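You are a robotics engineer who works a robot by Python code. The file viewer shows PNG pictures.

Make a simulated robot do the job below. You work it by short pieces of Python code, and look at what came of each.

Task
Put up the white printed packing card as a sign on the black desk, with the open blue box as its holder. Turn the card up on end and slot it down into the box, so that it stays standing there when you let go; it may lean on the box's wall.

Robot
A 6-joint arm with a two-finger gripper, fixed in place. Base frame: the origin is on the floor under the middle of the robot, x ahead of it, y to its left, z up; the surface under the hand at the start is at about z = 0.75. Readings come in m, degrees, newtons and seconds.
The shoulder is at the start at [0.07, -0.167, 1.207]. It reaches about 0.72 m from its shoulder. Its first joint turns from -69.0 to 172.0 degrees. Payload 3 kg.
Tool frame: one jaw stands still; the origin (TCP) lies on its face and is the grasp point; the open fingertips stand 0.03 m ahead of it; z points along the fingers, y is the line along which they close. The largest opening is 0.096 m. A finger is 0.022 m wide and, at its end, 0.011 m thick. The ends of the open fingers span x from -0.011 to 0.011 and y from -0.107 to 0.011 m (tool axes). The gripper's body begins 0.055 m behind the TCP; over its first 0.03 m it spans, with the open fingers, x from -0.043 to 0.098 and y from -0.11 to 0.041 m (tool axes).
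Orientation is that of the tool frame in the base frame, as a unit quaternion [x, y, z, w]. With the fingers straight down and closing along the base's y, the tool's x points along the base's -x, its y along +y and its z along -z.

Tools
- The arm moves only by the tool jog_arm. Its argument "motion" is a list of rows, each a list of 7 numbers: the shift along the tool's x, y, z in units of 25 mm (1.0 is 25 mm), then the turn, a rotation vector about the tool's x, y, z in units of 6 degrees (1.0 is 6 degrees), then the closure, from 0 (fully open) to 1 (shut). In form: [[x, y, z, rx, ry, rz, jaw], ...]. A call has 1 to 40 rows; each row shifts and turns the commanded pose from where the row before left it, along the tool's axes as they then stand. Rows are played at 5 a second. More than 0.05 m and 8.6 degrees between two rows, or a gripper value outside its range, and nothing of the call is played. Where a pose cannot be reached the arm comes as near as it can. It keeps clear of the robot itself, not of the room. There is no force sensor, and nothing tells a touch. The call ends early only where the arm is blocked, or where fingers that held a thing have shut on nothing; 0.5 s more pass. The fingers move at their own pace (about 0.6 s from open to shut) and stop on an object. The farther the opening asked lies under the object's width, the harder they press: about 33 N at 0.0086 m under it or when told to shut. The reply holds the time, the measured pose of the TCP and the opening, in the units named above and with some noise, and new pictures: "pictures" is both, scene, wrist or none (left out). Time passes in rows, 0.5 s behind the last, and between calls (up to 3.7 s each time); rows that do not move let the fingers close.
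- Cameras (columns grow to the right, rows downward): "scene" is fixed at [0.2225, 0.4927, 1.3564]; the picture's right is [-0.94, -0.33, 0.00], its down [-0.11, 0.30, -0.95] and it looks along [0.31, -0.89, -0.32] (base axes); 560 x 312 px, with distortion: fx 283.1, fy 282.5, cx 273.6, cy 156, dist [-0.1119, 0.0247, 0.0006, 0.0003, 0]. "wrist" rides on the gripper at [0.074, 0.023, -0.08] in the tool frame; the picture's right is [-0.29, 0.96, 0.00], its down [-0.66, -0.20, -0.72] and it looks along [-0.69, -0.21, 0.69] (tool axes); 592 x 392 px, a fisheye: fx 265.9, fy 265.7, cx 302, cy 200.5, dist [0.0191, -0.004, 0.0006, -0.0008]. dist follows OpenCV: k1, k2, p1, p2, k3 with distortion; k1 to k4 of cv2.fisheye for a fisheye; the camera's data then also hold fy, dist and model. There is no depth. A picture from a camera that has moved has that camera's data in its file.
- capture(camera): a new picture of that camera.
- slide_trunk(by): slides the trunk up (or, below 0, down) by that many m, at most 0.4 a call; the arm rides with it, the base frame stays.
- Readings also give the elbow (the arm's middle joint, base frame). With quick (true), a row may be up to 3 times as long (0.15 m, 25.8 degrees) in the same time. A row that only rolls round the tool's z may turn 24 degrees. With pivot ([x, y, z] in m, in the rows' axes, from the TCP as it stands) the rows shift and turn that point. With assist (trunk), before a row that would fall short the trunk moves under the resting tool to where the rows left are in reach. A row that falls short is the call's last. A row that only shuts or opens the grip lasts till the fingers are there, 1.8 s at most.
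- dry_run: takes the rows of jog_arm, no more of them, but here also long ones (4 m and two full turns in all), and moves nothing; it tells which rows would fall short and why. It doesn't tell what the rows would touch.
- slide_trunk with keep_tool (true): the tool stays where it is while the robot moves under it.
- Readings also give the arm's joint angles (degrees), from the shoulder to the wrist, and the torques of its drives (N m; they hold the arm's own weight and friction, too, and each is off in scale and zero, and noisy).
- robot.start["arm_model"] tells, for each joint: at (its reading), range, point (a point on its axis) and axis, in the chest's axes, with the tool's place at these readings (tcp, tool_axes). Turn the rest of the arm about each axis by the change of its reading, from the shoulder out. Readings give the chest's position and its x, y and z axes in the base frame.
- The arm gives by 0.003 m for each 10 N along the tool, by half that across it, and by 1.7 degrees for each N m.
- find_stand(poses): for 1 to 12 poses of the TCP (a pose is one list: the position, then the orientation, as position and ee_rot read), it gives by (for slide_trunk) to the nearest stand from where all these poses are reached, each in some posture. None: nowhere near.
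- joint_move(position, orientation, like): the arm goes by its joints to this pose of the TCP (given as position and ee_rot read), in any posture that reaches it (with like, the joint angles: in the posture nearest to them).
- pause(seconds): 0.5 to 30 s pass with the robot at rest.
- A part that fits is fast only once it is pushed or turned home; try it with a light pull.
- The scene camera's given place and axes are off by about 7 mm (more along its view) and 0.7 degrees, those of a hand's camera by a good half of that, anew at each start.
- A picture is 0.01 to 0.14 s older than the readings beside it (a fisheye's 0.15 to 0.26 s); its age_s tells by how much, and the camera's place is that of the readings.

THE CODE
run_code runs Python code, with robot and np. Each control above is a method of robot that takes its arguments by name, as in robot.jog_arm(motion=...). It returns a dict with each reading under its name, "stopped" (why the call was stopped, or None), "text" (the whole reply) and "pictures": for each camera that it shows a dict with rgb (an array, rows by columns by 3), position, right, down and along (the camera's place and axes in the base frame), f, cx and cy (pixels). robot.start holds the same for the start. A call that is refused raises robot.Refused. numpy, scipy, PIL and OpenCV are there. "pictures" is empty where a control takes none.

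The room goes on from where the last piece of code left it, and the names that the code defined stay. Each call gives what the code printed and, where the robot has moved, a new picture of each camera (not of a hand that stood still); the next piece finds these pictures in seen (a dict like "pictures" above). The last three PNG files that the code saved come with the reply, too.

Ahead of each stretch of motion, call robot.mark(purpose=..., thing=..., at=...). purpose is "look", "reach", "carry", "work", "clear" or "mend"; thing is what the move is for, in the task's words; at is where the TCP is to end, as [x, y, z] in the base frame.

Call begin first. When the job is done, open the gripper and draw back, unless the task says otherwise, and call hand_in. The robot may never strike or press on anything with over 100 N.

Request:
begin()

```text
The code runs in /workdir/runs/start0.
time_s: 0.0
position: [0.4253, -0.5052, 1.0736]
ee_rot: [0.001, 1.0, 0.001, 0.0]
opening: 0.096
joint angles: [-38.2, 134.6, 0.0, 66.2, 143.4, -69.9, -17.8]
joint torques: [11.17, 8.23, -0.4, -4.74, -1.09, 0.05, 0.12]
elbow: [0.2057, -0.356, 1.3326]
trunk travel left (down, up): [-0.785, 0.155]
chest position: [-0.0004, -0.0027, 1.2066]
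chest axes: [[1.0, 0.0, -0.0007], [0.0, 1.0, 0.0029], [0.0007, -0.0029, 1.0]]
at 0 s; pictures: scene, wrist
```

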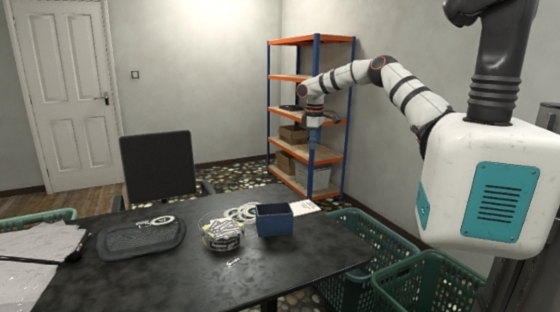

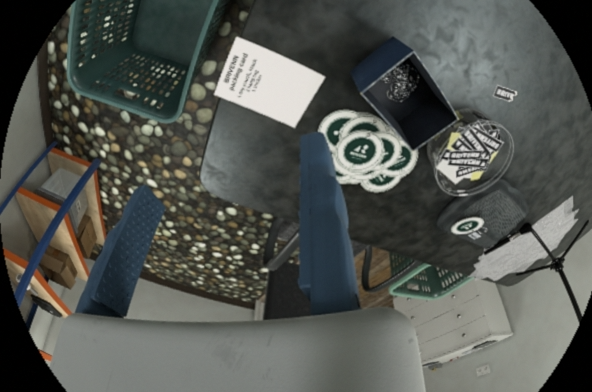

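```python
from PIL import Image
import cv2, json
s=robot.start
for k,v in s.items():
    if k!='pictures': print(k,v)
for c,p in s['pictures'].items():
    print(c,{k:v for k,v in p.items() if k!='rgb'})
def up(p,name,box=None,k=3):
    im=Image.fromarray(p['rgb'] if isinstance(p,dict) else p)
    if box: im=im.crop(box)
    im.resize((int(im.width*k),int(im.height*k)),Image.LANCZOS).save(name)
up(s['pictures']['scene'],'sc.png',(180,160,400,290),6)
up(s['pictures']['wrist'],'wr.png',(180,10,530,220),4)
```

```text
stopped None
text time_s: 0.0
position: [0.4253, -0.5052, 1.0736]
ee_rot: [0.001, 1.0, 0.001, 0.0]
opening: 0.096
joint angles: [-38.2, 134.6, 0.0, 66.2, 143.4, -69.9, -17.8]
joint torques: [11.17, 8.23, -0.4, -4.74, -1.09, 0.05, 0.12]
elbow: [0.2057, -0.356, 1.3326]
trunk travel left (down, up): [-0.785, 0.155]
chest position: [-0.0004, -0.0027, 1.2066]
chest axes: [[1.0, 0.0, -0.0007], [0.0, 1.0, 0.0029], [0.0007, -0.0029, 1.0]]
time_s 0.0
position [0.4253, -0.5052, 1.0736]
ee_rot [0.001, 1.0, 0.001, 0.0]
opening 0.096
joint angles [-38.2, 134.6, 0.0, 66.2, 143.4, -69.9, -17.8]
joint torques [11.17, 8.23, -0.4, -4.74, -1.09, 0.05, 0.12]
elbow [0.2057, -0.356, 1.3326]
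trunk travel left (down, up) [-0.785, 0.155]
chest position [-0.0004, -0.0027, 1.2066]
chest axes [[1.0, 0.0, -0.0007], [0.0, 1.0, 0.0029], [0.0007, -0.0029, 1.0]]
arm_model {'at': [-38.22, 134.61, 0.0, 66.15, 143.35, -69.91, -17.8], 'range': [[-66.0, 170.0], [-23.0, 147.0], [0.0, 0.0], [2.0, 144.0], [-164.0, 164.0], [-115.0, 115.0], [-172.0, 172.0]], 'point': [[0.0691, -0.0992, 0.0003], [0.0691, -0.1635, 0.0005], [0.1033, -0.2194, 0.0441], [0.2047, -0.35, 0.1289], [0.2817, -0.3921, 0.1212], [0.4234, -0.4976, 0.0608], [0.4234, -0.4979, 0.0058]], 'axis': [[0.0, -1.0, 0.0029], [-0.7861, 0.0018, 0.6181], [0.0, 0.0, 0.0], [0.4401, 0.7038, 0.5576], [0.8945, -0.2888, -0.3413], [-0.3058, -0.9521, 0.0043], [0.0008, -0.0048, -1.0]], 'slides': [False, False, False, False, False, False, False], 'tcp': [0.4235, -0.4985, -0.1292], 'tool_axes': [[-1.0, 0.0001, -0.0008], [0.0001, 1.0, -0.0048], [0.0008, -0.0048, -1.0]]}
scene {'position': array([0.2225, 0.4927, 1.3564]), 'right': array([-0.9438, -0.3307,  0.    ]), 'down': array([-0.1064,  0.3037, -0.9468]), 'along': array([ 0.3131, -0.8936, -0.3218]), 'f': 283.1, 'cx': 273.6, 'cy': 156.0, 'fy': 282.5, 'dist': array([-0.1119,  0.0247,  0.0006,  0.0003,  0.    ]), 'model': 'radial', 'age_s': 0.07}
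wrist {'position': array([ 0.3514, -0.4815,  1.1541]), 'right': array([ 2.930e-01,  9.561e-01, -6.000e-04]), 'down': array([ 0.6609, -0.202 ,  0.7229]), 'along': array([ 0.691 , -0.2122, -0.691 ]), 'f': 265.9, 'cx': 302.0, 'cy': 200.5, 'fy': 265.7, 'dist': array([ 0.0191, -0.004 ,  0.0006, -0.0008]), 'model': 'fisheye', 'age_s': 0.217}
at 0 s; pictures: sc.png, wr.png
```

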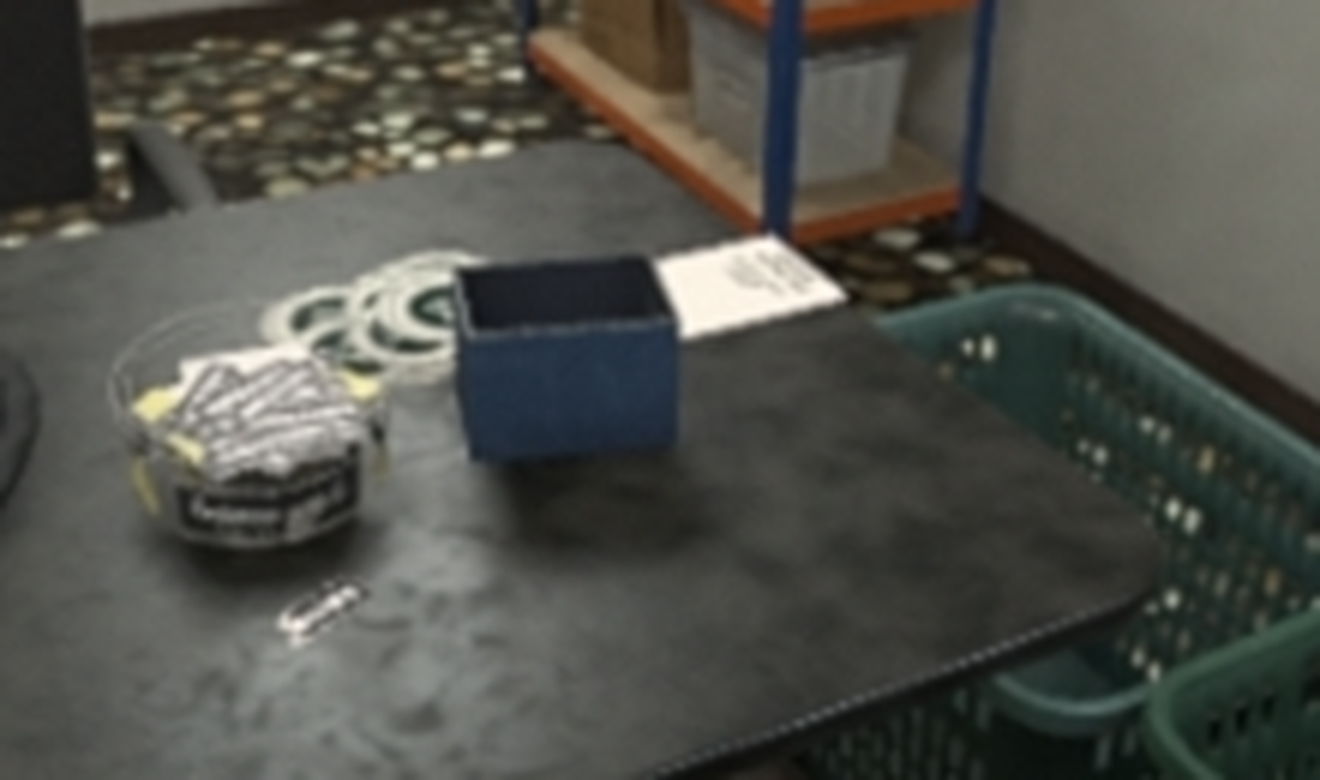

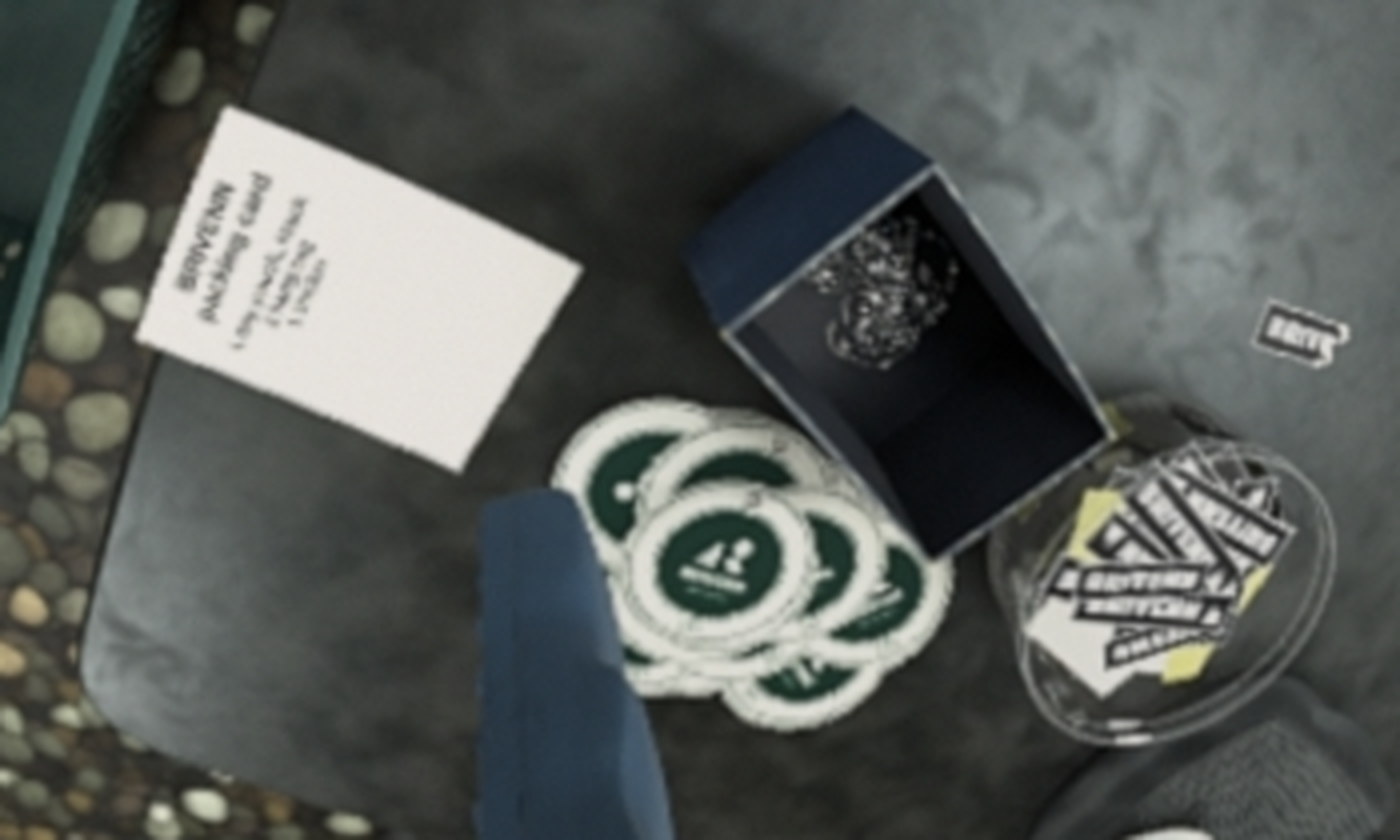

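```python
from scipy.spatial.transform import Rotation as R
np.set_printoptions(precision=4,suppress=True)
def KD(p): return np.array([[p['f'],0,p['cx']],[0,p['fy'],p['cy']],[0,0,1.]]),np.array(p['dist'],float)
def ray(p,uv):
    K,D=KD(p); a=np.array(uv,float).reshape(-1,1,2)
    if p['model']=='fisheye': n=cv2.fisheye.undistortPoints(a,K,D)
    else: n=cv2.undistortPoints(a,K,D)
    n=n.reshape(2)
    d=p['right']*n[0]+p['down']*n[1]+p['along']
    return np.array(p['position']),d/np.linalg.norm(d)
def onz(p,uv,z):
    o,d=ray(p,uv); return o+d*(z-o[2])/d[2]
def proj(p,X):
    K,D=KD(p); X=np.atleast_2d(X)-p['position']
    c=np.stack([X@p['right'],X@p['down'],X@p['along']],1)
    if p['model']=='fisheye':
        r=np.hypot(c[:,0],c[:,1]); th=np.arctan2(r,c[:,2])
        td=th*(1+D[0]*th**2+D[1]*th**4+D[2]*th**6+D[3]*th**8)
        return np.stack([K[0,0]*td*c[:,0]/r+K[0,2],K[1,1]*td*c[:,1]/r+K[1,2]],1)
    return cv2.projectPoints(c.reshape(-1,1,3),np.zeros(3),np.zeros(3),K,D)[0].reshape(-1,2)
def tri(rays):
    A=np.zeros((3,3));b=np.zeros(3)
    for o,d in rays:
        M=np.eye(3)-np.outer(d,d);A+=M;b+=M@o
    x=np.linalg.solve(A,b)
    return x,[np.linalg.norm(np.cross(x-o,d)) for o,d in rays]
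S0=s['pictures']['scene'];W0=s['pictures']['wrist']
w=lambda x,y:(180+(x+.5)/4-.5,10+(y+.5)/4-.5)
c=lambda x,y:(180+(x+.5)/6-.5,160+(y+.5)/6-.5)
for n,a,b in [('card near edge',w(229,104),c(850,298)),('card far edge',w(135,338),c(772,234)),
  ('rim A',w(935,163),c(677,320)),('rim B',w(722,333),c(648,256)),('rim C',w(935,562),c(455,270)),('rim D',w(1115,436),c(470,337)),('bot A',w(853,104),c(677,445))]:
    print(n,*tri([ray(W0,a),ray(S0,b)]))
for z in (0.75,):
    for a in [w(229,104),w(135,338),w(461,473),w(583,266)]: print('card',onz(W0,a,z))
    for a in [w(285,0),w(245,100),w(160,358),w(120,500),w(85,640)]: print('edge',onz(W0,a,z))
    for a in [w(853,104),w(683,255)]: print('bot',onz(W0,a,z))
    for a in [c(870,320),c(1140,510),c(740,230),c(640,160)]: print('edgeS',onz(S0,a,z))
ims=[robot.capture(camera='wrist') for i in range(6)]
print(ims[0].keys())
```

```text
card near edge [ 0.3897 -0.5964  0.7442] [np.float64(0.004842752345648913), np.float64(0.004842752345648855)]
card far edge [ 0.4648 -0.6718  0.7478] [np.float64(0.00506672047299745), np.float64(0.005066720472997436)]
rim A [ 0.4557 -0.3735  0.8362] [np.float64(0.0015002337924670689), np.float64(0.0015002337924670337)]
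rim B [ 0.4981 -0.45    0.8346] [np.float64(0.003145255440654744), np.float64(0.0031452554406548303)]
rim C [ 0.6057 -0.385   0.8391] [np.float64(0.0033261705809626693), np.float64(0.003326170580962591)]
rim D [ 0.5649 -0.3113  0.8391] [np.float64(0.002630852619066257), np.float64(0.0026308526190662504)]
bot A [ 0.4546 -0.3734  0.7481] [np.float64(0.002726700573496197), np.float64(0.002726700573496046)]
card [ 0.394  -0.5944  0.75  ]
card [ 0.4694 -0.671   0.75  ]
card [ 0.5766 -0.5638  0.75  ]
card [ 0.4989 -0.489   0.75  ]
edge [ 0.3645 -0.5607  0.75  ]
edge [ 0.3948 -0.5882  0.75  ]
edge [ 0.4818 -0.6651  0.75  ]
edge [ 0.539  -0.7162  0.75  ]
edge [ 0.607  -0.7773  0.75  ]
bot [ 0.457  -0.3735  0.75  ]
bot [ 0.5042 -0.4501  0.75  ]
edgeS [ 0.3643 -0.5596  0.75  ]
edgeS [ 0.1754 -0.3903  0.75  ]
edgeS [ 0.4835 -0.6641  0.75  ]
edgeS [ 0.5942 -0.7619  0.75  ]
dict_keys(['stopped', 'text', 'taken', 'pictures'])
at 0 s; pictures: none, as the robot has not moved
```

```python
def avg(cam,n=10):
    ps=[robot.capture(camera=cam)['pictures'][cam] for i in range(n)]
    p=dict(ps[-1]); p['rgbf']=np.mean([q['rgb'].astype(float) for q in ps],0); p['rgb']=p['rgbf'].round().astype(np.uint8)
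    for k in ('position','right','down','along'): p[k]=np.mean([q[k] for q in ps],0)
    return p
Wa=avg('wrist',16);Sa=avg('scene',16)
print(Wa['position'],W0['position'],ims[0]['text'])
def gam(p,g=0.55): return (255*(p['rgbf']/255)**g).astype(np.uint8)
up(gam(Wa),'wr.png',(340,25,470,160),8)
up(gam(Sa,0.8),'sc.png',(270,50,400,180),8)
up(gam(Wa,0.7),'wr2.png',None,2.5)
```

```text
[ 0.3514 -0.4815  1.1541] [ 0.3514 -0.4815  1.1541] taken
at 0 s; pictures: wr.png, sc.png, wr2.png
```

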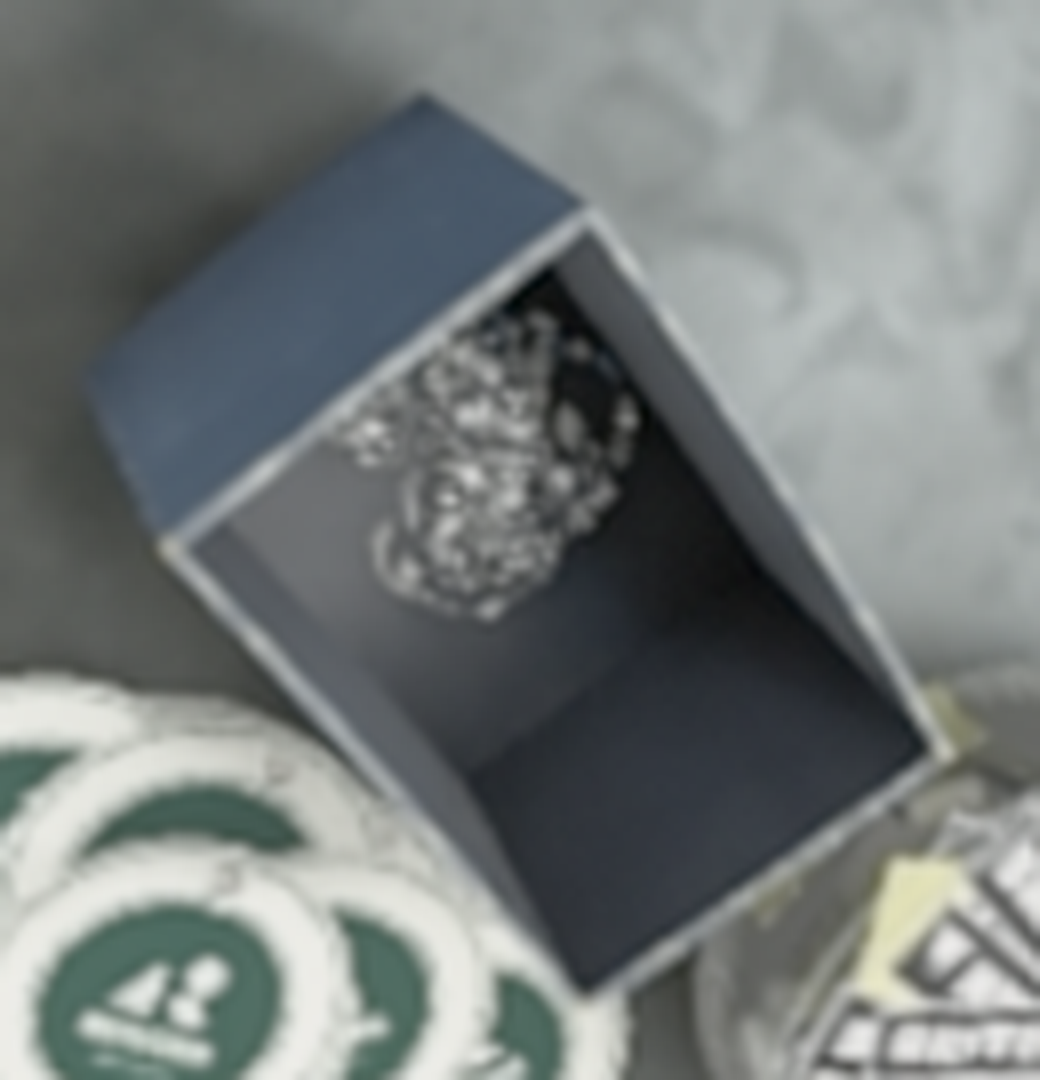

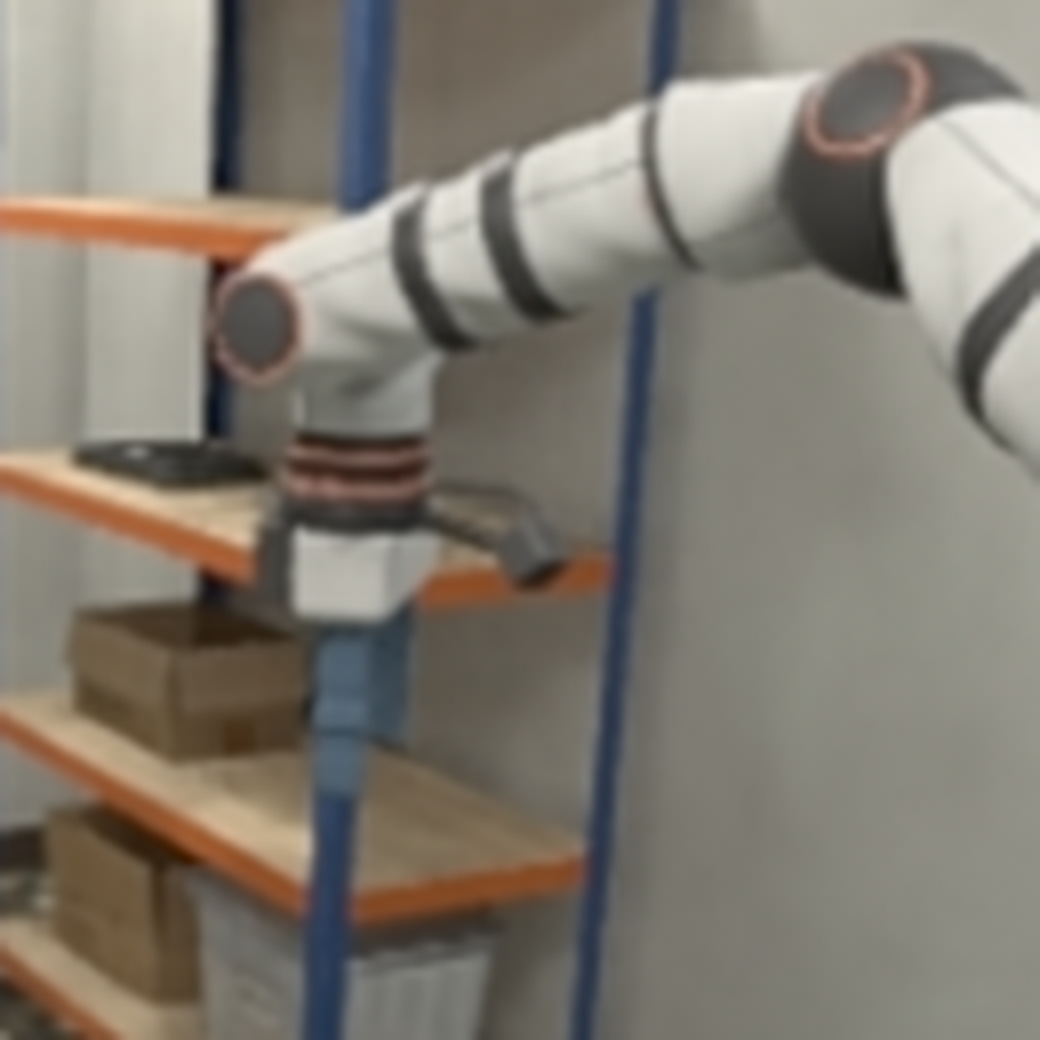

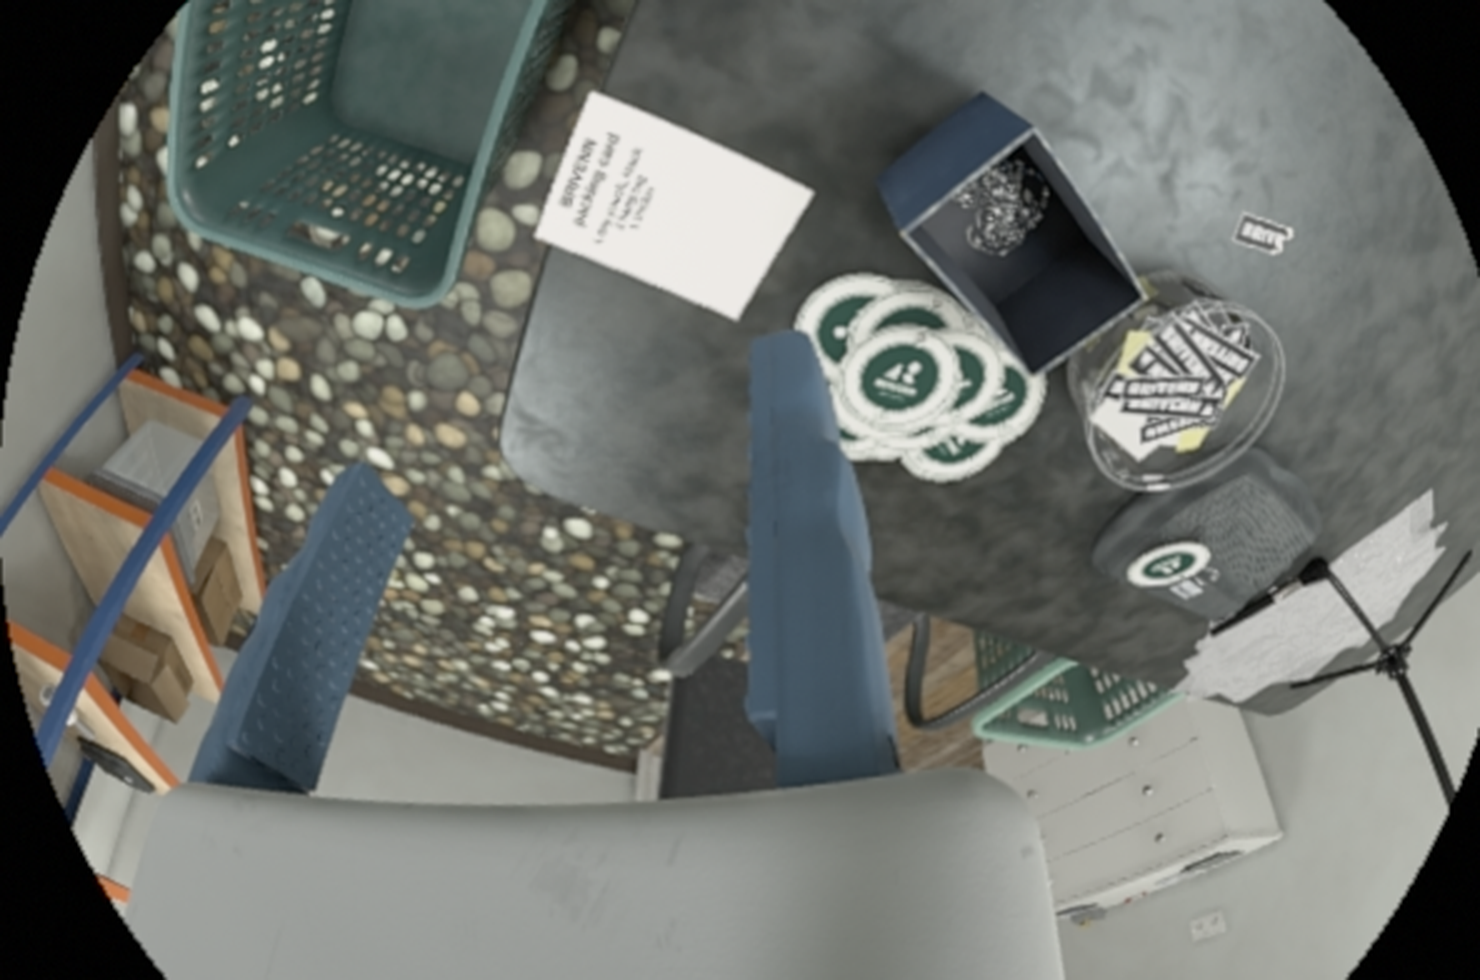

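```python
from scipy.optimize import least_squares
am=s['arm_model']; AT=np.array(am['at']);PT=np.array(am['point']);AX=np.array(am['axis']);RG=np.array(am['range'])
CA=np.array(s['chest axes']).T; CP=np.array(s['chest position'])
J=[0,1,3,4,5,6]
def fk(q,cz=None,full=False):
    cp=CP.copy()
    if cz is not None: cp[2]=cz
    Rm=np.eye(3);t=np.zeros(3);pts=[]
    for j,a in zip(J,q):
        pts.append(CA@(Rm@PT[j]+t)+cp)
        r=R.from_rotvec(AX[j]/np.linalg.norm(AX[j])*np.radians(a-AT[j])).as_matrix()
        t=t+Rm@(PT[j]-r@PT[j]);Rm=Rm@r
    p=CA@(Rm@np.array(am['tcp'])+t)+cp; M=CA@Rm@np.array(am['tool_axes']).T
    return (p,M,pts) if full else (p,M)
q0=np.array(s['joint angles'])[J]
print(fk(q0,full=True))
def ik(p,M,q,cz=None):
    def f(q):
        a,b=fk(q,cz); return np.r_[(a-p)*1000,np.degrees(R.from_matrix(b@M.T).as_rotvec())*3]
    r=least_squares(f,np.clip(q,RG[J,0]+.1,RG[J,1]-.1),bounds=(RG[J,0],RG[J,1]),max_nfev=60)
    return r.x,np.linalg.norm(r.fun)
rng=np.random.default_rng(0)
def ikall(p,M,cz=None,n=14):
    out=[]
    for i in range(n):
        q,e=ik(p,M,q0 if i==0 else rng.uniform(RG[J,0],RG[J,1]),cz)
        if e<1 and not any(np.abs(q-o).max()<2 for o in out): out.append(q)
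    return out
def az(a): a=np.radians(a); return np.array([np.cos(a),np.sin(a),0])
Z=np.array([0,0,1.])
def Myz(y,z): return np.stack([np.cross(y,z),y,z],1)
for cz in (1.2066,1.1,1.0,0.9):
  for a in (0,10,20,30):
    for P in ([0.41,-0.65,0.75],[0.36,-0.60,0.75]):
        print(cz,a,P,[q.round() for q in ikall(np.array(P),Myz(-Z,az(a)),cz,6)])
b=lambda x,y:(340+(x+.5)/8-.5,25+(y+.5)/8-.5)
for n,a in [('floorC',b(470,778)),('floorD',b(762,572)),('heap',b(372,550)),('heap',b(410,600)),('heap',b(490,618)),('heap',b(638,415)),('heap',b(335,432)),('heap',b(360,465)),('floorBC',b(225,520)),('floorAD',b(555,268))]: print(n,onz(Wa,a,0.752))
w2=lambda x,y:((x+.5)/2.5-.5,(y+.5)/2.5-.5)
print('basket',tri([ray(Wa,w2(183,215)),ray(Sa,c(1040,288))]))
```

```text
(array([ 0.423 , -0.5005,  1.0755]), array([[-1.    ,  0.    ,  0.0003],
       [ 0.    ,  1.    , -0.0007],
       [-0.0003, -0.0007, -1.    ]]), [array([ 0.0687, -0.1019,  1.2066]), array([ 0.0687, -0.1662,  1.2066]), array([ 0.2043, -0.3531,  1.3344]), array([ 0.2813, -0.3952,  1.3264]), array([ 0.423 , -0.5004,  1.2655]), array([ 0.423 , -0.5005,  1.2105])])
1.2066 0 [0.41, -0.65, 0.75] []
1.2066 0 [0.36, -0.6, 0.75] []
1.2066 10 [0.41, -0.65, 0.75] []
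1.2066 10 [0.36, -0.6, 0.75] []
1.2066 20 [0.41, -0.65, 0.75] []
1.2066 20 [0.36, -0.6, 0.75] []
1.2066 30 [0.41, -0.65, 0.75] []
1.2066 30 [0.36, -0.6, 0.75] []
1.1 0 [0.41, -0.65, 0.75] []
1.1 0 [0.36, -0.6, 0.75] []
1.1 10 [0.41, -0.65, 0.75] []
1.1 10 [0.36, -0.6, 0.75] []
1.1 20 [0.41, -0.65, 0.75] []
1.1 20 [0.36, -0.6, 0.75] []
1.1 30 [0.41, -0.65, 0.75] []
1.1 30 [0.36, -0.6, 0.75] []
1.0 0 [0.41, -0.65, 0.75] []
1.0 0 [0.36, -0.6, 0.75] [array([-25.,  61.,  51.,  27.,  55., -48.]), array([ -20.,   72.,   37., -159.,  -61.,  150.])]
1.0 10 [0.41, -0.65, 0.75] []
1.0 10 [0.36, -0.6, 0.75] []
1.0 20 [0.41, -0.65, 0.75] []
1.0 20 [0.36, -0.6, 0.75] []
1.0 30 [0.41, -0.65, 0.75] []
1.0 30 [0.36, -0.6, 0.75] []
0.9 0 [0.41, -0.65, 0.75] [array([ 29.,  62.,   8., -27.,  70., -22.])]
0.9 0 [0.36, -0.6, 0.75] []
0.9 10 [0.41, -0.65, 0.75] []
0.9 10 [0.36, -0.6, 0.75] []
0.9 20 [0.41, -0.65, 0.75] []
0.9 20 [0.36, -0.6, 0.75] []
0.9 30 [0.41, -0.65, 0.75] []
0.9 30 [0.36, -0.6, 0.75] []
floorC [ 0.6109 -0.3836  0.752 ]
floorD [ 0.5728 -0.3123  0.752 ]
heap [ 0.551  -0.3992  0.752 ]
heap [ 0.5642 -0.3925  0.752 ]
heap [ 0.5721 -0.3755  0.752 ]
heap [ 0.5315 -0.3389  0.752 ]
heap [ 0.5233 -0.4031  0.752 ]
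heap [ 0.5315 -0.399   0.752 ]
floorBC [ 0.5375 -0.4284  0.752 ]
floorAD [ 0.4969 -0.3535  0.752 ]
basket (array([ 0.2812, -1.3808,  0.3546]), [np.float64(0.0070861401547058596), np.float64(0.007086140154706012)])
at 0 s; pictures: none, as the robot has not moved
```

```python
import time
t0=time.time()
E0=np.array([0.3948,-0.5882,0.75]); e=az(-41.8); n=az(-131.8)
def two(p,M,cz):
    out=[]
    for sd in ([-10,80,50,150,-60,100],[-10,80,50,150,-60,-100],[-10,80,50,-150,-60,100],[-10,80,50,0,60,0]):
        q,er=ik(np.array(p),M,np.array(sd,float),cz)
        if er<1 and not any(np.abs(q-o).max()<2 for o in out): out.append(q)
    return [list(q.round().astype(int).tolist()) for q in out]
for cz in (1.0,0.95,0.9):
  for al in (0.03,0,-0.03,-0.06):
    for a in (0,10):
        P=E0+al*e+0.035*n
        print(cz,al,a,P,two(P,Myz(-Z,az(a)),cz))
for cz in (1.1,1.0,0.95,0.9):
  for tl in (20,40):
   for ya in (-60,120):
    y=az(ya);u=np.cross(y,-Z);z=-Z*np.cos(np.radians(tl))+u*np.sin(np.radians(tl))
    print('final',cz,tl,ya,two([0.54,-0.40,1.0],Myz(y,z),cz),two([0.54,-0.40,0.89],Myz(y,z),cz))
print(time.time()-t0)
```

```text
1.0 0.03 0 [ 0.3938 -0.6343  0.75  ] []
1.0 0.03 10 [ 0.3938 -0.6343  0.75  ] []
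1.0 0 0 [ 0.3715 -0.6143  0.75  ] [[-3, 55, 28, 3, 63, -36]]
1.0 0 10 [ 0.3715 -0.6143  0.75  ] []
1.0 -0.03 0 [ 0.3491 -0.5943  0.75  ] [[-28, 74, 40, -149, -62, 146], [-36, 65, 59, 40, 55, -56]]
1.0 -0.03 10 [ 0.3491 -0.5943  0.75  ] [[13, 66, 11, 164, -83, 160]]
1.0 -0.06 0 [ 0.3267 -0.5743  0.75  ] [[-51, 80, 49, -124, -67, 135]]
1.0 -0.06 10 [ 0.3267 -0.5743  0.75  ] [[-27, 73, 36, -157, -74, 150], [-32, 62, 49, 24, 68, -45]]
0.95 0.03 0 [ 0.3938 -0.6343  0.75  ] [[8, 59, 22, -8, 64, -28]]
0.95 0.03 10 [ 0.3938 -0.6343  0.75  ] []
0.95 0 0 [ 0.3715 -0.6143  0.75  ] [[-31, 81, 40, -145, -61, 151], [-58, 86, 65, 72, 63, -61]]
0.95 0 10 [ 0.3715 -0.6143  0.75  ] [[20, 70, 13, 157, -80, 167]]
0.95 -0.03 0 [ 0.3491 -0.5943  0.75  ] []
0.95 -0.03 10 [ 0.3491 -0.5943  0.75  ] [[-29, 80, 35, -153, -73, 155], [-41, 74, 54, 38, 67, -45]]
0.95 -0.06 0 [ 0.3267 -0.5743  0.75  ] []
0.95 -0.06 10 [ 0.3267 -0.5743  0.75  ] []
0.9 0.03 0 [ 0.3938 -0.6343  0.75  ] []
0.9 0.03 10 [ 0.3938 -0.6343  0.75  ] []
0.9 0 0 [ 0.3715 -0.6143  0.75  ] []
0.9 0 10 [ 0.3715 -0.6143  0.75  ] [[-19, 84, 32, -162, -71, 164], [-43, 81, 50, 43, 67, -40]]
0.9 -0.03 0 [ 0.3491 -0.5943  0.75  ] []
0.9 -0.03 10 [ 0.3491 -0.5943  0.75  ] []
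0.9 -0.06 0 [ 0.3267 -0.5743  0.75  ] []
0.9 -0.06 10 [ 0.3267 -0.5743  0.75  ] []
final 1.1 20 -60 [[-49, 137, 49, -9, 65, -64]] [[51, 32, 64, 36, -103, 140], [-62, 135, 54, -1, 50, -72]]
final 1.1 20 120 [] []
final 1.1 40 -60 [[-39, 124, 66, -2, 48, -76]] [[33, 46, 79, 65, -83, 146], [-56, 124, 71, 21, 36, -98], [-58, 140, 59, -155, -43, 96]]
final 1.1 40 120 [] []
final 1.0 20 -60 [[-51, 142, 27, -5, 87, -63]] [[-50, 136, 50, -9, 64, -64]]
final 1.0 20 120 [] []
final 1.0 40 -60 [[-33, 130, 55, -4, 63, -68]] [[-40, 123, 67, -1, 47, -77]]
final 1.0 40 120 [] []
final 0.95 20 -60 [] [[-47, 138, 43, -9, 72, -63]]
final 0.95 20 120 [] []
final 0.95 40 -60 [[-34, 134, 45, 0, 72, -66]] [[-35, 126, 63, -4, 53, -72]]
final 0.95 40 120 [] []
final 0.9 20 -60 [] [[-49, 141, 31, -6, 84, -63]]
final 0.9 20 120 [] []
final 0.9 40 -60 [[-45, 139, 21, 8, 88, -64]] [[-33, 129, 57, -4, 61, -68]]
final 0.9 40 120 [] []
5.4164369106292725
at 0 s; pictures: none, as the robot has not moved
```

```python
from scipy.spatial.transform import Slerp
def interp(A,B,k):
    sl=Slerp([0,1],R.from_matrix([A[1],B[1]]))
    return [(A[0]+(B[0]-A[0])*t,sl(t).as_matrix()) for t in np.linspace(0,1,k+1)[1:]]
def smin(q,cz):
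    p,M=fk(q,cz);Jm=[]
    for i in range(6):
        d=np.zeros(6);d[i]=0.01;a,b=fk(q+d,cz)
        Jm.append(np.r_[(a-p),0.2*R.from_matrix(b@M.T).as_rotvec()]/np.radians(0.01))
    return np.linalg.svd(np.array(Jm))[1][-1]
def track(path,q,cz,pr=1):
    for i,(p,M) in enumerate(path):
        q,er=ik(p,M,q,cz)
        if pr and (i%pr==pr-1 or er>1): print('  ',i,p.round(3),q.round(),'err %.1f smin %.3f'%(er,smin(q,cz)),'elb',fk(q,cz,True)[2][2].round(2))
    return q
def rot(ax,deg): return R.from_rotvec(np.array(ax,float)/np.linalg.norm(ax)*np.radians(deg)).as_matrix()
for cz,a,al in ((1.0,0,-0.03),(1.03,0,-0.05)):
    G=(E0+al*e+0.035*n,Myz(-Z,az(a)))
    qg,er=ik(*G,np.array([-30,65,55,30,58,-50.]),cz);print('CZ',cz,qg.round(),er,smin(qg,cz))
    PG=(G[0]-0.075*az(a),G[1])
    D1=(G[0]+np.array([0.065,0.025,0.04]),Myz(-az(a),-Z))
    D0=(np.array([0.485,-0.58,0.78]),D1[1])
    print(' back'); track(interp(G,PG,4)+interp(PG,D1,8)+interp(D1,D0,2),qg,cz,2)
    tl=45-a;y=az(-60);u=np.cross(y,-Z);z=-Z*np.cos(np.radians(tl))+u*np.sin(np.radians(tl))
    U=(np.array([0.53,-0.42,1.0]),Myz(y,z));F=(np.array([0.53,-0.42,0.885]),Myz(y,z))
    print(' fwd'); track(interp(G,U,16)+interp(U,F,4),qg,cz,2)
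```

```text
CZ 1.0 [-36.  65.  59.  40.  55. -56.] 2.1029670066532903e-13 0.015401665305439929
 back
   1 [ 0.312 -0.594  0.75 ] [-56.  74.  66.  61.  65. -65.] err 0.0 smin 0.013 elb [ 0.02 -0.42  0.94]
   3 [ 0.274 -0.594  0.75 ] [-66.  76.  67.  67.  74. -67.] err 2.1 smin 0.013 elb [ 0.02 -0.42  0.95]
   4 [ 0.292 -0.591  0.755] [-66.  79.  63.  62.  69. -59.] err 21.3 smin 0.006 elb [ 0.03 -0.42  0.95]
   5 [ 0.309 -0.588  0.76 ] [-64.  82.  56.  50.  63. -46.] err 36.9 smin 0.000 elb [ 0.05 -0.43  0.96]
   6 [ 0.327 -0.585  0.765] [-43.  80.  44.  10.  58. -18.] err 44.1 smin 0.000 elb [ 0.06 -0.42  0.95]
   7 [ 0.344 -0.582  0.77 ] [-29.  82.  40. -23.  59.   7.] err 40.5 smin 0.000 elb [ 0.08 -0.43  0.96]
   8 [ 0.362 -0.579  0.775] [-17.  85.  44. -51.  61.  29.] err 25.9 smin 0.000 elb [ 0.09 -0.43  0.97]
   9 [ 0.379 -0.576  0.78 ] [-11.  87.  50. -69.  64.  44.] err 2.3 smin 0.000 elb [ 0.09 -0.43  0.98]
   11 [ 0.414 -0.569  0.79 ] [-66. 121.  30. -21.  71.  40.] err 9.1 smin 0.026 elb [ 0.2  -0.39  1.03]
   12 [ 0.45  -0.575  0.785] [-66. 123.  33. -20.  65.  42.] err 29.3 smin 0.028 elb [ 0.21 -0.39  1.03]
   13 [ 0.485 -0.58   0.78 ] [-66. 125.  35. -19.  59.  44.] err 50.5 smin 0.031 elb [ 0.22 -0.38  1.04]
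 fwd
   1 [ 0.372 -0.573  0.781] [-58.  85.  69.  64.  64. -74.] err 2.3 smin 0.000 elb [ 0.06 -0.43  0.96]
   2 [ 0.383 -0.562  0.797] [-51.  83.  66.  52.  62. -72.] err 7.6 smin 0.000 elb [ 0.06 -0.43  0.96]
   3 [ 0.394 -0.551  0.812] [-44.  81.  62.  39.  61. -69.] err 12.0 smin 0.000 elb [ 0.06 -0.43  0.95]
   4 [ 0.406 -0.54   0.828] [-36.  80.  59.  27.  60. -65.] err 15.1 smin 0.000 elb [ 0.06 -0.42  0.95]
   5 [ 0.417 -0.529  0.844] [-29.  80.  57.  15.  61. -62.] err 16.8 smin 0.000 elb [ 0.07 -0.42  0.95]
   6 [ 0.428 -0.518  0.859] [-22.  80.  55.   3.  61. -59.] err 17.1 smin 0.000 elb [ 0.08 -0.42  0.95]
   7 [ 0.44  -0.507  0.875] [-15.  81.  55.  -8.  61. -55.] err 15.8 smin 0.000 elb [ 0.08 -0.43  0.95]
   8 [ 0.451 -0.496  0.891] [ -9.  81.  55. -18.  62. -53.] err 12.7 smin 0.000 elb [ 0.09 -0.43  0.96]
   9 [ 0.462 -0.485  0.906] [ -3.  82.  57. -28.  62. -50.] err 7.6 smin 0.000 elb [ 0.09 -0.43  0.96]
   11 [ 0.485 -0.464  0.938] [-15.  97.  63. -17.  56. -58.] err 0.0 smin 0.024 elb [ 0.1  -0.43  1.02]
   13 [ 0.507 -0.442  0.969] [-24. 112.  62.  -8.  57. -66.] err 0.0 smin 0.041 elb [ 0.13 -0.41  1.08]
   15 [ 0.53 -0.42  1.  ] [-30. 124.  56.  -3.  62. -72.] err 0.0 smin 0.047 elb [ 0.17 -0.38  1.11]
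   17 [ 0.53  -0.42   0.942] [-33. 120.  63.  -4.  53. -76.] err 0.0 smin 0.048 elb [ 0.16 -0.39  1.1 ]
   19 [ 0.53  -0.42   0.885] [-39. 117.  67.   1.  46. -84.] err 0.0 smin 0.047 elb [ 0.17 -0.4   1.08]
CZ 1.03 [-32.  58.  56.  32.  57. -55.] 1.2648369825274428e-11 0.01972397718819585
 back
   1 [ 0.297 -0.581  0.75 ] [-45.  63.  62.  45.  62. -62.] err 0.0 smin 0.020 elb [ 0.   -0.4   0.93]
   3 [ 0.259 -0.581  0.75 ] [-55.  65.  64.  53.  69. -65.] err 0.0 smin 0.020 elb [-0.01 -0.4   0.94]
   4 [ 0.277 -0.578  0.755] [-66.  75.  68.  61.  66. -65.] err 14.3 smin 0.011 elb [ 0.02 -0.42  0.98]
   5 [ 0.294 -0.575  0.76 ] [-66.  80.  63.  54.  61. -55.] err 32.2 smin 0.004 elb [ 0.04 -0.42  0.99]
   6 [ 0.312 -0.572  0.765] [-55.  80.  54.  27.  55. -32.] err 44.5 smin 0.000 elb [ 0.05 -0.42  0.98]
   7 [ 0.329 -0.568  0.77 ] [-39.  81.  46. -11.  54.  -1.] err 45.3 smin 0.000 elb [ 0.06 -0.43  0.98]
   8 [ 0.347 -0.565  0.775] [-26.  84.  46. -43.  57.  24.] err 33.8 smin 0.000 elb [ 0.08 -0.43  0.99]
   9 [ 0.364 -0.562  0.78 ] [-18.  87.  52. -65.  61.  43.] err 11.9 smin 0.000 elb [ 0.09 -0.43  1.01]
   11 [ 0.399 -0.556  0.79 ] [-66. 120.  37. -23.  67.  41.] err 1.7 smin 0.031 elb [ 0.2  -0.39  1.06]
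   12 [ 0.442 -0.568  0.785] [-66. 122.  38. -21.  60.  43.] err 28.9 smin 0.033 elb [ 0.21 -0.39  1.06]
   13 [ 0.485 -0.58   0.78 ] [-66. 123.  40. -20.  53.  44.] err 57.4 smin 0.035 elb [ 0.21 -0.39  1.06]
 fwd
   1 [ 0.359 -0.561  0.781] [-44.  71.  66.  44.  57. -70.] err 0.0 smin 0.012 elb [ 0.03 -0.41  0.95]
   2 [ 0.371 -0.551  0.797] [-59.  84.  71.  61.  64. -81.] err 2.0 smin 0.000 elb [ 0.06 -0.43  0.99]
   3 [ 0.383 -0.541  0.812] [-52.  82.  68.  49.  61. -79.] err 7.6 smin 0.000 elb [ 0.06 -0.43  0.99]
   4 [ 0.395 -0.531  0.828] [-44.  81.  65.  36.  60. -75.] err 12.1 smin 0.000 elb [ 0.06 -0.43  0.98]
   5 [ 0.408 -0.521  0.844] [-37.  80.  62.  24.  59. -71.] err 15.2 smin 0.000 elb [ 0.06 -0.42  0.98]
   6 [ 0.42  -0.511  0.859] [-30.  80.  59.  12.  59. -67.] err 16.7 smin 0.000 elb [ 0.07 -0.42  0.98]
   7 [ 0.432 -0.5    0.875] [-23.  80.  58.  -0.  59. -63.] err 16.6 smin 0.000 elb [ 0.08 -0.42  0.98]
   8 [ 0.444 -0.49   0.891] [-16.  81.  58. -11.  59. -59.] err 14.6 smin 0.000 elb [ 0.08 -0.43  0.98]
   9 [ 0.457 -0.48   0.906] [-10.  82.  59. -22.  59. -56.] err 10.5 smin 0.000 elb [ 0.09 -0.43  0.99]
   10 [ 0.469 -0.47   0.922] [ -4.  82.  61. -31.  59. -53.] err 4.4 smin 0.000 elb [ 0.09 -0.43  0.99]
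   11 [ 0.481 -0.46   0.938] [-13.  92.  65. -22.  55. -58.] err 0.0 smin 0.017 elb [ 0.1  -0.43  1.03]
   13 [ 0.506 -0.44   0.969] [-25. 109.  65.  -9.  54. -68.] err 0.0 smin 0.039 elb [ 0.13 -0.41  1.1 ]
   15 [ 0.53 -0.42  1.  ] [-31. 122.  60.  -4.  57. -74.] err 0.0 smin 0.048 elb [ 0.16 -0.39  1.13]
   17 [ 0.53  -0.42   0.942] [-35. 118.  65.  -2.  49. -80.] err 0.0 smin 0.047 elb [ 0.16 -0.4   1.12]
   19 [ 0.53  -0.42   0.885] [-43. 117.  68.   7.  43. -90.] err 0.0 smin 0.047 elb [ 0.17 -0.4   1.1 ]
at 0 s; pictures: none, as the robot has not moved
```

```python
AXn=np.array([a/np.linalg.norm(a) if np.linalg.norm(a)>0 else a for a in AX])
KK=[np.array([[0,-a[2],a[1]],[a[2],0,-a[0]],[-a[1],a[0],0]]) for a in AXn];KK2=[k@k for k in KK]
TCP0=np.array(am['tcp']);TA0=R.from_matrix(np.array(am['tool_axes']).T).as_matrix();I3=np.eye(3)
def fkj(q,cz):
    Rm=CA.copy();t=np.array([CP[0],CP[1],cz]);ps=[];axs=[]
    for j,a in zip(J,q):
        ps.append(Rm@PT[j]+t);axs.append(Rm@AXn[j]);th=np.radians(a-AT[j])
        r=I3+np.sin(th)*KK[j]+(1-np.cos(th))*KK2[j]
        t=t+Rm@(PT[j]-r@PT[j]);Rm=Rm@r
    p=Rm@TCP0+t;ps=np.array(ps);axs=np.array(axs)
    return p,Rm@TA0,np.vstack([np.cross(axs,p-ps).T,0.2*axs.T]),ps
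def ik2(p,M,q,cz,it=40):
    q=np.array(q,float)
    for i in range(it):
        a,b,Jm,_=fkj(q,cz);er=np.r_[p-a,0.2*cv2.Rodrigues(M@b.T)[0].ravel()];ne=np.linalg.norm(er)
        if ne<2e-5:break
        dq=Jm.T@np.linalg.solve(Jm@Jm.T+(1e-6+0.05*ne**2)*np.eye(6),er)
        dq*=min(1,0.5/np.abs(dq).max())
        q=np.clip(q+np.degrees(dq),RG[J,0],RG[J,1])
    return q,ne*1000
def ssm(q):
    Jm=fkj(q,1)[2];return np.sign(np.linalg.det(Jm))*np.linalg.svd(Jm)[1][-1]
def all2(p,M,cz,n=25):
    out=[]
    for i in range(n):
        q,er=ik2(np.array(p),M,rng.uniform([-60,40,10,-160,-100,-170],[50,140,90,160,100,170]),cz,30)
        if er<0.1 and not any(np.abs(q-o).max()<2 for o in out): out.append(q)
    return out
fmt=lambda qs:' '.join(str(q.round().astype(int).tolist())+'%.3f'%ssm(q) for q in qs)
print('start',ssm(q0));t0=time.time()
for cz in (1.1,1.05,1.0,0.9,0.8,0.72):
  for al in (0.02,-0.04):
    for a in (0,-12,-24):
        P=E0+al*e+0.035*n
        print(cz,al,a,fmt(all2(P,Myz(-Z,az(a)),cz)))
print(time.time()-t0)
```

```text
start 0.036414451938760986
1.1 0.02 0 
1.1 0.02 -12 
1.1 0.02 -24 
1.1 -0.04 0 
1.1 -0.04 -12 [-8, 43, 34, 18, 55, -56]0.015
1.1 -0.04 -24 [-18, 54, 41, -139, -47, 121]-0.038 [-24, 47, 65, 60, 39, -91]0.024
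1.05 0.02 0 
1.05 0.02 -12 
1.05 0.02 -24 [-15, 53, 60, 56, 31, -83]0.017 [-8, 60, 37, -150, -39, 131]-0.032
1.05 -0.04 0 [-11, 50, 33, 9, 65, -44]0.015
1.05 -0.04 -12 [-35, 59, 68, 56, 45, -76]0.022 [-29, 66, 45, -140, -53, 131]-0.035
1.05 -0.04 -24 [-43, 67, 84, 94, 48, -105]0.033 [-36, 65, 56, -114, -46, 110]-0.040
1.0 0.02 0 
1.0 0.02 -12 [-20, 60, 56, 38, 40, -59]0.015 [-14, 70, 39, -156, -47, 145]-0.028
1.0 0.02 -24 [-37, 75, 78, 97, 40, -100]0.026 [-27, 72, 50, -122, -38, 121]-0.031
1.0 -0.04 0 [-46, 70, 66, 53, 57, -63]0.014 [-36, 76, 43, -141, -63, 142]-0.026
1.0 -0.04 -12 [-61, 85, 56, -101, -62, 122]-0.012
1.0 -0.04 -24 
0.9 0.02 0 
0.9 0.02 -12 
0.9 0.02 -24 
0.9 -0.04 0 
0.9 -0.04 -12 
0.9 -0.04 -24 
0.8 0.02 0 
0.8 0.02 -12 
0.8 0.02 -24 
0.8 -0.04 0 
0.8 -0.04 -12 
0.8 -0.04 -24 
0.72 0.02 0 
0.72 0.02 -12 
0.72 0.02 -24 
0.72 -0.04 0 
0.72 -0.04 -12 
0.72 -0.04 -24 
3.293736457824707
at 0 s; pictures: none, as the robot has not moved
```

```python
def Mfin(tl,lean=0,ya=-60):
    y=az(ya);u=np.cross(y,-Z);z=-Z*np.cos(np.radians(tl))+u*np.sin(np.radians(tl))
    return rot(u,lean)@Myz(y,z)
def Mdrag(yaw,tilt):
    return Myz(az(90+yaw),-Z*np.cos(np.radians(tilt))+az(yaw)*np.sin(np.radians(tilt)))
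for cz in (1.09,1.06,1.03):
  for tl in (50,57,64):
    for z in (1.01,0.89):
        print('fin',cz,tl,z,fmt(all2([0.525,-0.425,z],Mfin(tl),cz)))
  for yaw in (0,-25):
    for tilt in (15,30):
      for x in (0.485,0.42):
        M=Mdrag(yaw,tilt);P=np.array([x,-0.575,0.755])-M@np.array([0,-0.015,0.03])
        print('drag',cz,yaw,tilt,x,fmt(all2(P,M,cz)))
```

```text
fin 1.09 50 1.01 [-32, 114, 67, -2, 48, -82]-0.044 [41, 60, 82, 83, -85, 150]-0.041
fin 1.09 50 0.89 [24, 58, 80, 86, -68, 141]-0.046 [29, 55, 51, -89, 71, -67]0.049 [-53, 116, 73, 29, 38, -112]-0.046 [-56, 132, 58, -148, -47, 84]0.046
fin 1.09 57 1.01 [-30, 109, 70, 3, 45, -89]-0.040 [40, 61, 56, -86, 78, -58]0.044 [33, 66, 84, 94, -72, 148]-0.037
fin 1.09 57 0.89 [-58, 129, 56, -138, -51, 75]0.046 [24, 55, 51, -78, 66, -73]0.047 [-54, 115, 75, 41, 40, -125]-0.045 [18, 61, 80, 96, -60, 135]-0.045
fin 1.09 64 1.01 [-31, 123, 66, -159, -48, 91]0.035 [25, 72, 85, 107, -60, 142]-0.032 [-29, 105, 74, 10, 43, -97]-0.035 [32, 63, 58, -74, 70, -63]0.040
fin 1.09 64 0.89 [15, 63, 79, 108, -53, 127]-0.044 [21, 55, 51, -68, 62, -80]0.046 [-57, 115, 77, 54, 44, -136]-0.045 [-62, 127, 53, -127, -56, 67]0.045
drag 1.09 0 15 0.485 
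drag 1.09 0 15 0.42 [31, 60, 33, -120, 76, 131]0.034 [24, 55, 60, 55, -82, -24]-0.033
drag 1.09 0 30 0.485 [40, 55, 20, -114, 62, 120]0.024 [32, 50, 51, 56, -68, -31]-0.032
drag 1.09 0 30 0.42 [2, 68, 46, -84, 55, 129]0.034 [-9, 75, 76, 86, -49, -18]-0.025 [-62, 102, 61, 3, 28, 99]-0.026
drag 1.09 -25 15 0.485 
drag 1.09 -25 15 0.42 [23, 53, 65, 47, -82, 5]-0.039 [28, 60, 41, -126, 74, 164]0.041
drag 1.09 -25 30 0.485 [29, 55, 41, -126, 58, 164]0.048 [25, 47, 63, 38, -66, 6]-0.049
drag 1.09 -25 30 0.42 [-12, 71, 86, 59, -49, 27]-0.026 [-55, 103, 65, -35, 18, 157]-0.022 [-45, 100, 87, 71, -20, 48]0.027
fin 1.06 50 1.01 [-29, 116, 65, -4, 52, -79]-0.045 [49, 57, 81, 80, -91, 152]-0.042 [54, 57, 52, -103, 90, -54]0.047
fin 1.06 50 0.89 [32, 57, 53, -90, 74, -64]0.048 [-47, 114, 72, 18, 40, -103]-0.044 [26, 60, 82, 86, -71, 144]-0.044 [-48, 131, 61, -155, -46, 89]0.043
fin 1.06 57 1.01 [-27, 111, 68, 0, 48, -84]-0.041 [40, 64, 83, 91, -78, 150]-0.038 [47, 60, 55, -91, 82, -56]0.044
fin 1.06 57 0.89 [20, 64, 83, 97, -61, 139]-0.041 [26, 58, 54, -79, 68, -69]0.046 [-47, 112, 75, 29, 39, -114]-0.041 [-50, 128, 60, -146, -49, 80]0.043
fin 1.06 64 1.01 [-25, 106, 72, 5, 45, -91]-0.036 [39, 62, 57, -78, 74, -59]0.041 [31, 71, 85, 103, -65, 146]-0.033
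fin 1.06 64 0.89 [22, 57, 54, -68, 63, -75]0.045 [-53, 125, 57, -136, -53, 72]0.043 [15, 67, 82, 109, -53, 131]-0.040 [-49, 111, 77, 41, 41, -127]-0.040
drag 1.06 0 15 0.485 
drag 1.06 0 15 0.42 [31, 63, 38, -119, 80, 134]0.035 [-65, 113, 47, -13, 48, 122]-0.034 [24, 59, 65, 58, -85, -21]-0.032
drag 1.06 0 30 0.485 [30, 54, 57, 58, -72, -27]-0.035 [38, 58, 28, -114, 66, 126]0.031
drag 1.06 0 30 0.42 [-4, 74, 51, -78, 55, 132]0.025 [-47, 97, 59, -23, 35, 116]-0.021
drag 1.06 -25 15 0.485 
drag 1.06 -25 15 0.42 [28, 63, 45, -124, 78, 166]0.041 [-61, 114, 51, -25, 42, 157]-0.037 [23, 56, 69, 49, -85, 7]-0.037 [-57, 126, 66, 145, -35, -1]0.019
drag 1.06 -25 30 0.485 [25, 50, 68, 40, -70, 8]-0.049 [-65, 132, 64, 158, -17, -5]0.012 [29, 58, 46, -125, 62, 167]0.050
drag 1.06 -25 30 0.42 [-38, 97, 65, -61, 29, 171]-0.019
fin 1.03 50 1.01 [-27, 118, 62, -4, 56, -76]-0.046 [62, 56, 50, -108, 95, -54]0.047 [57, 54, 78, 75, -97, 152]-0.043
fin 1.03 50 0.89 [-41, 113, 70, 9, 42, -94]-0.043 [36, 58, 54, -92, 77, -60]0.047 [-42, 130, 64, -162, -46, 96]0.041 [30, 61, 83, 86, -75, 146]-0.042
fin 1.03 57 1.01 [48, 61, 82, 87, -85, 152]-0.040 [-24, 113, 66, -1, 52, -80]-0.043 [55, 59, 53, -96, 87, -54]0.045
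fin 1.03 57 0.89 [29, 60, 55, -80, 70, -65]0.045 [23, 66, 84, 97, -63, 142]-0.039 [-40, 110, 74, 17, 40, -104]-0.039 [-43, 127, 63, -154, -47, 87]0.040
fin 1.03 64 1.01 [39, 68, 84, 99, -72, 149]-0.035 [-22, 108, 70, 2, 48, -86]-0.039 [46, 62, 55, -83, 79, -56]0.042
fin 1.03 64 0.89 [24, 60, 56, -69, 65, -71]0.043 [-45, 124, 61, -145, -50, 78]0.040 [-41, 107, 77, 29, 40, -116]-0.037 [17, 70, 83, 110, -54, 135]-0.036
drag 1.03 0 15 0.485 
drag 1.03 0 15 0.42 [25, 62, 68, 60, -89, -19]-0.030 [-56, 111, 48, -23, 52, 127]-0.034 [-52, 123, 61, 152, -45, -35]0.020
drag 1.03 0 30 0.485 [-66, 115, 49, 9, 39, 108]-0.036 [38, 60, 33, -114, 70, 130]0.034 [31, 56, 62, 59, -75, -24]-0.035
drag 1.03 0 30 0.42 [-23, 88, 56, -54, 47, 131]-0.004
drag 1.03 -25 15 0.485 [62, 40, 30, 20, -83, -9]-0.014
drag 1.03 -25 15 0.42 [-53, 113, 52, -34, 47, 161]-0.037 [-47, 122, 71, 133, -39, 7]0.020 [24, 59, 72, 51, -89, 9]-0.034 [30, 65, 48, -124, 83, 167]0.040
drag 1.03 -25 30 0.485 [30, 61, 49, -125, 66, 169]0.049 [26, 52, 71, 42, -74, 10]-0.046 [-54, 127, 73, 130, -18, 15]0.010 [-59, 116, 56, -20, 26, 155]-0.035
drag 1.03 -25 30 0.42
at 0 s; pictures: none, as the robot has not moved
```

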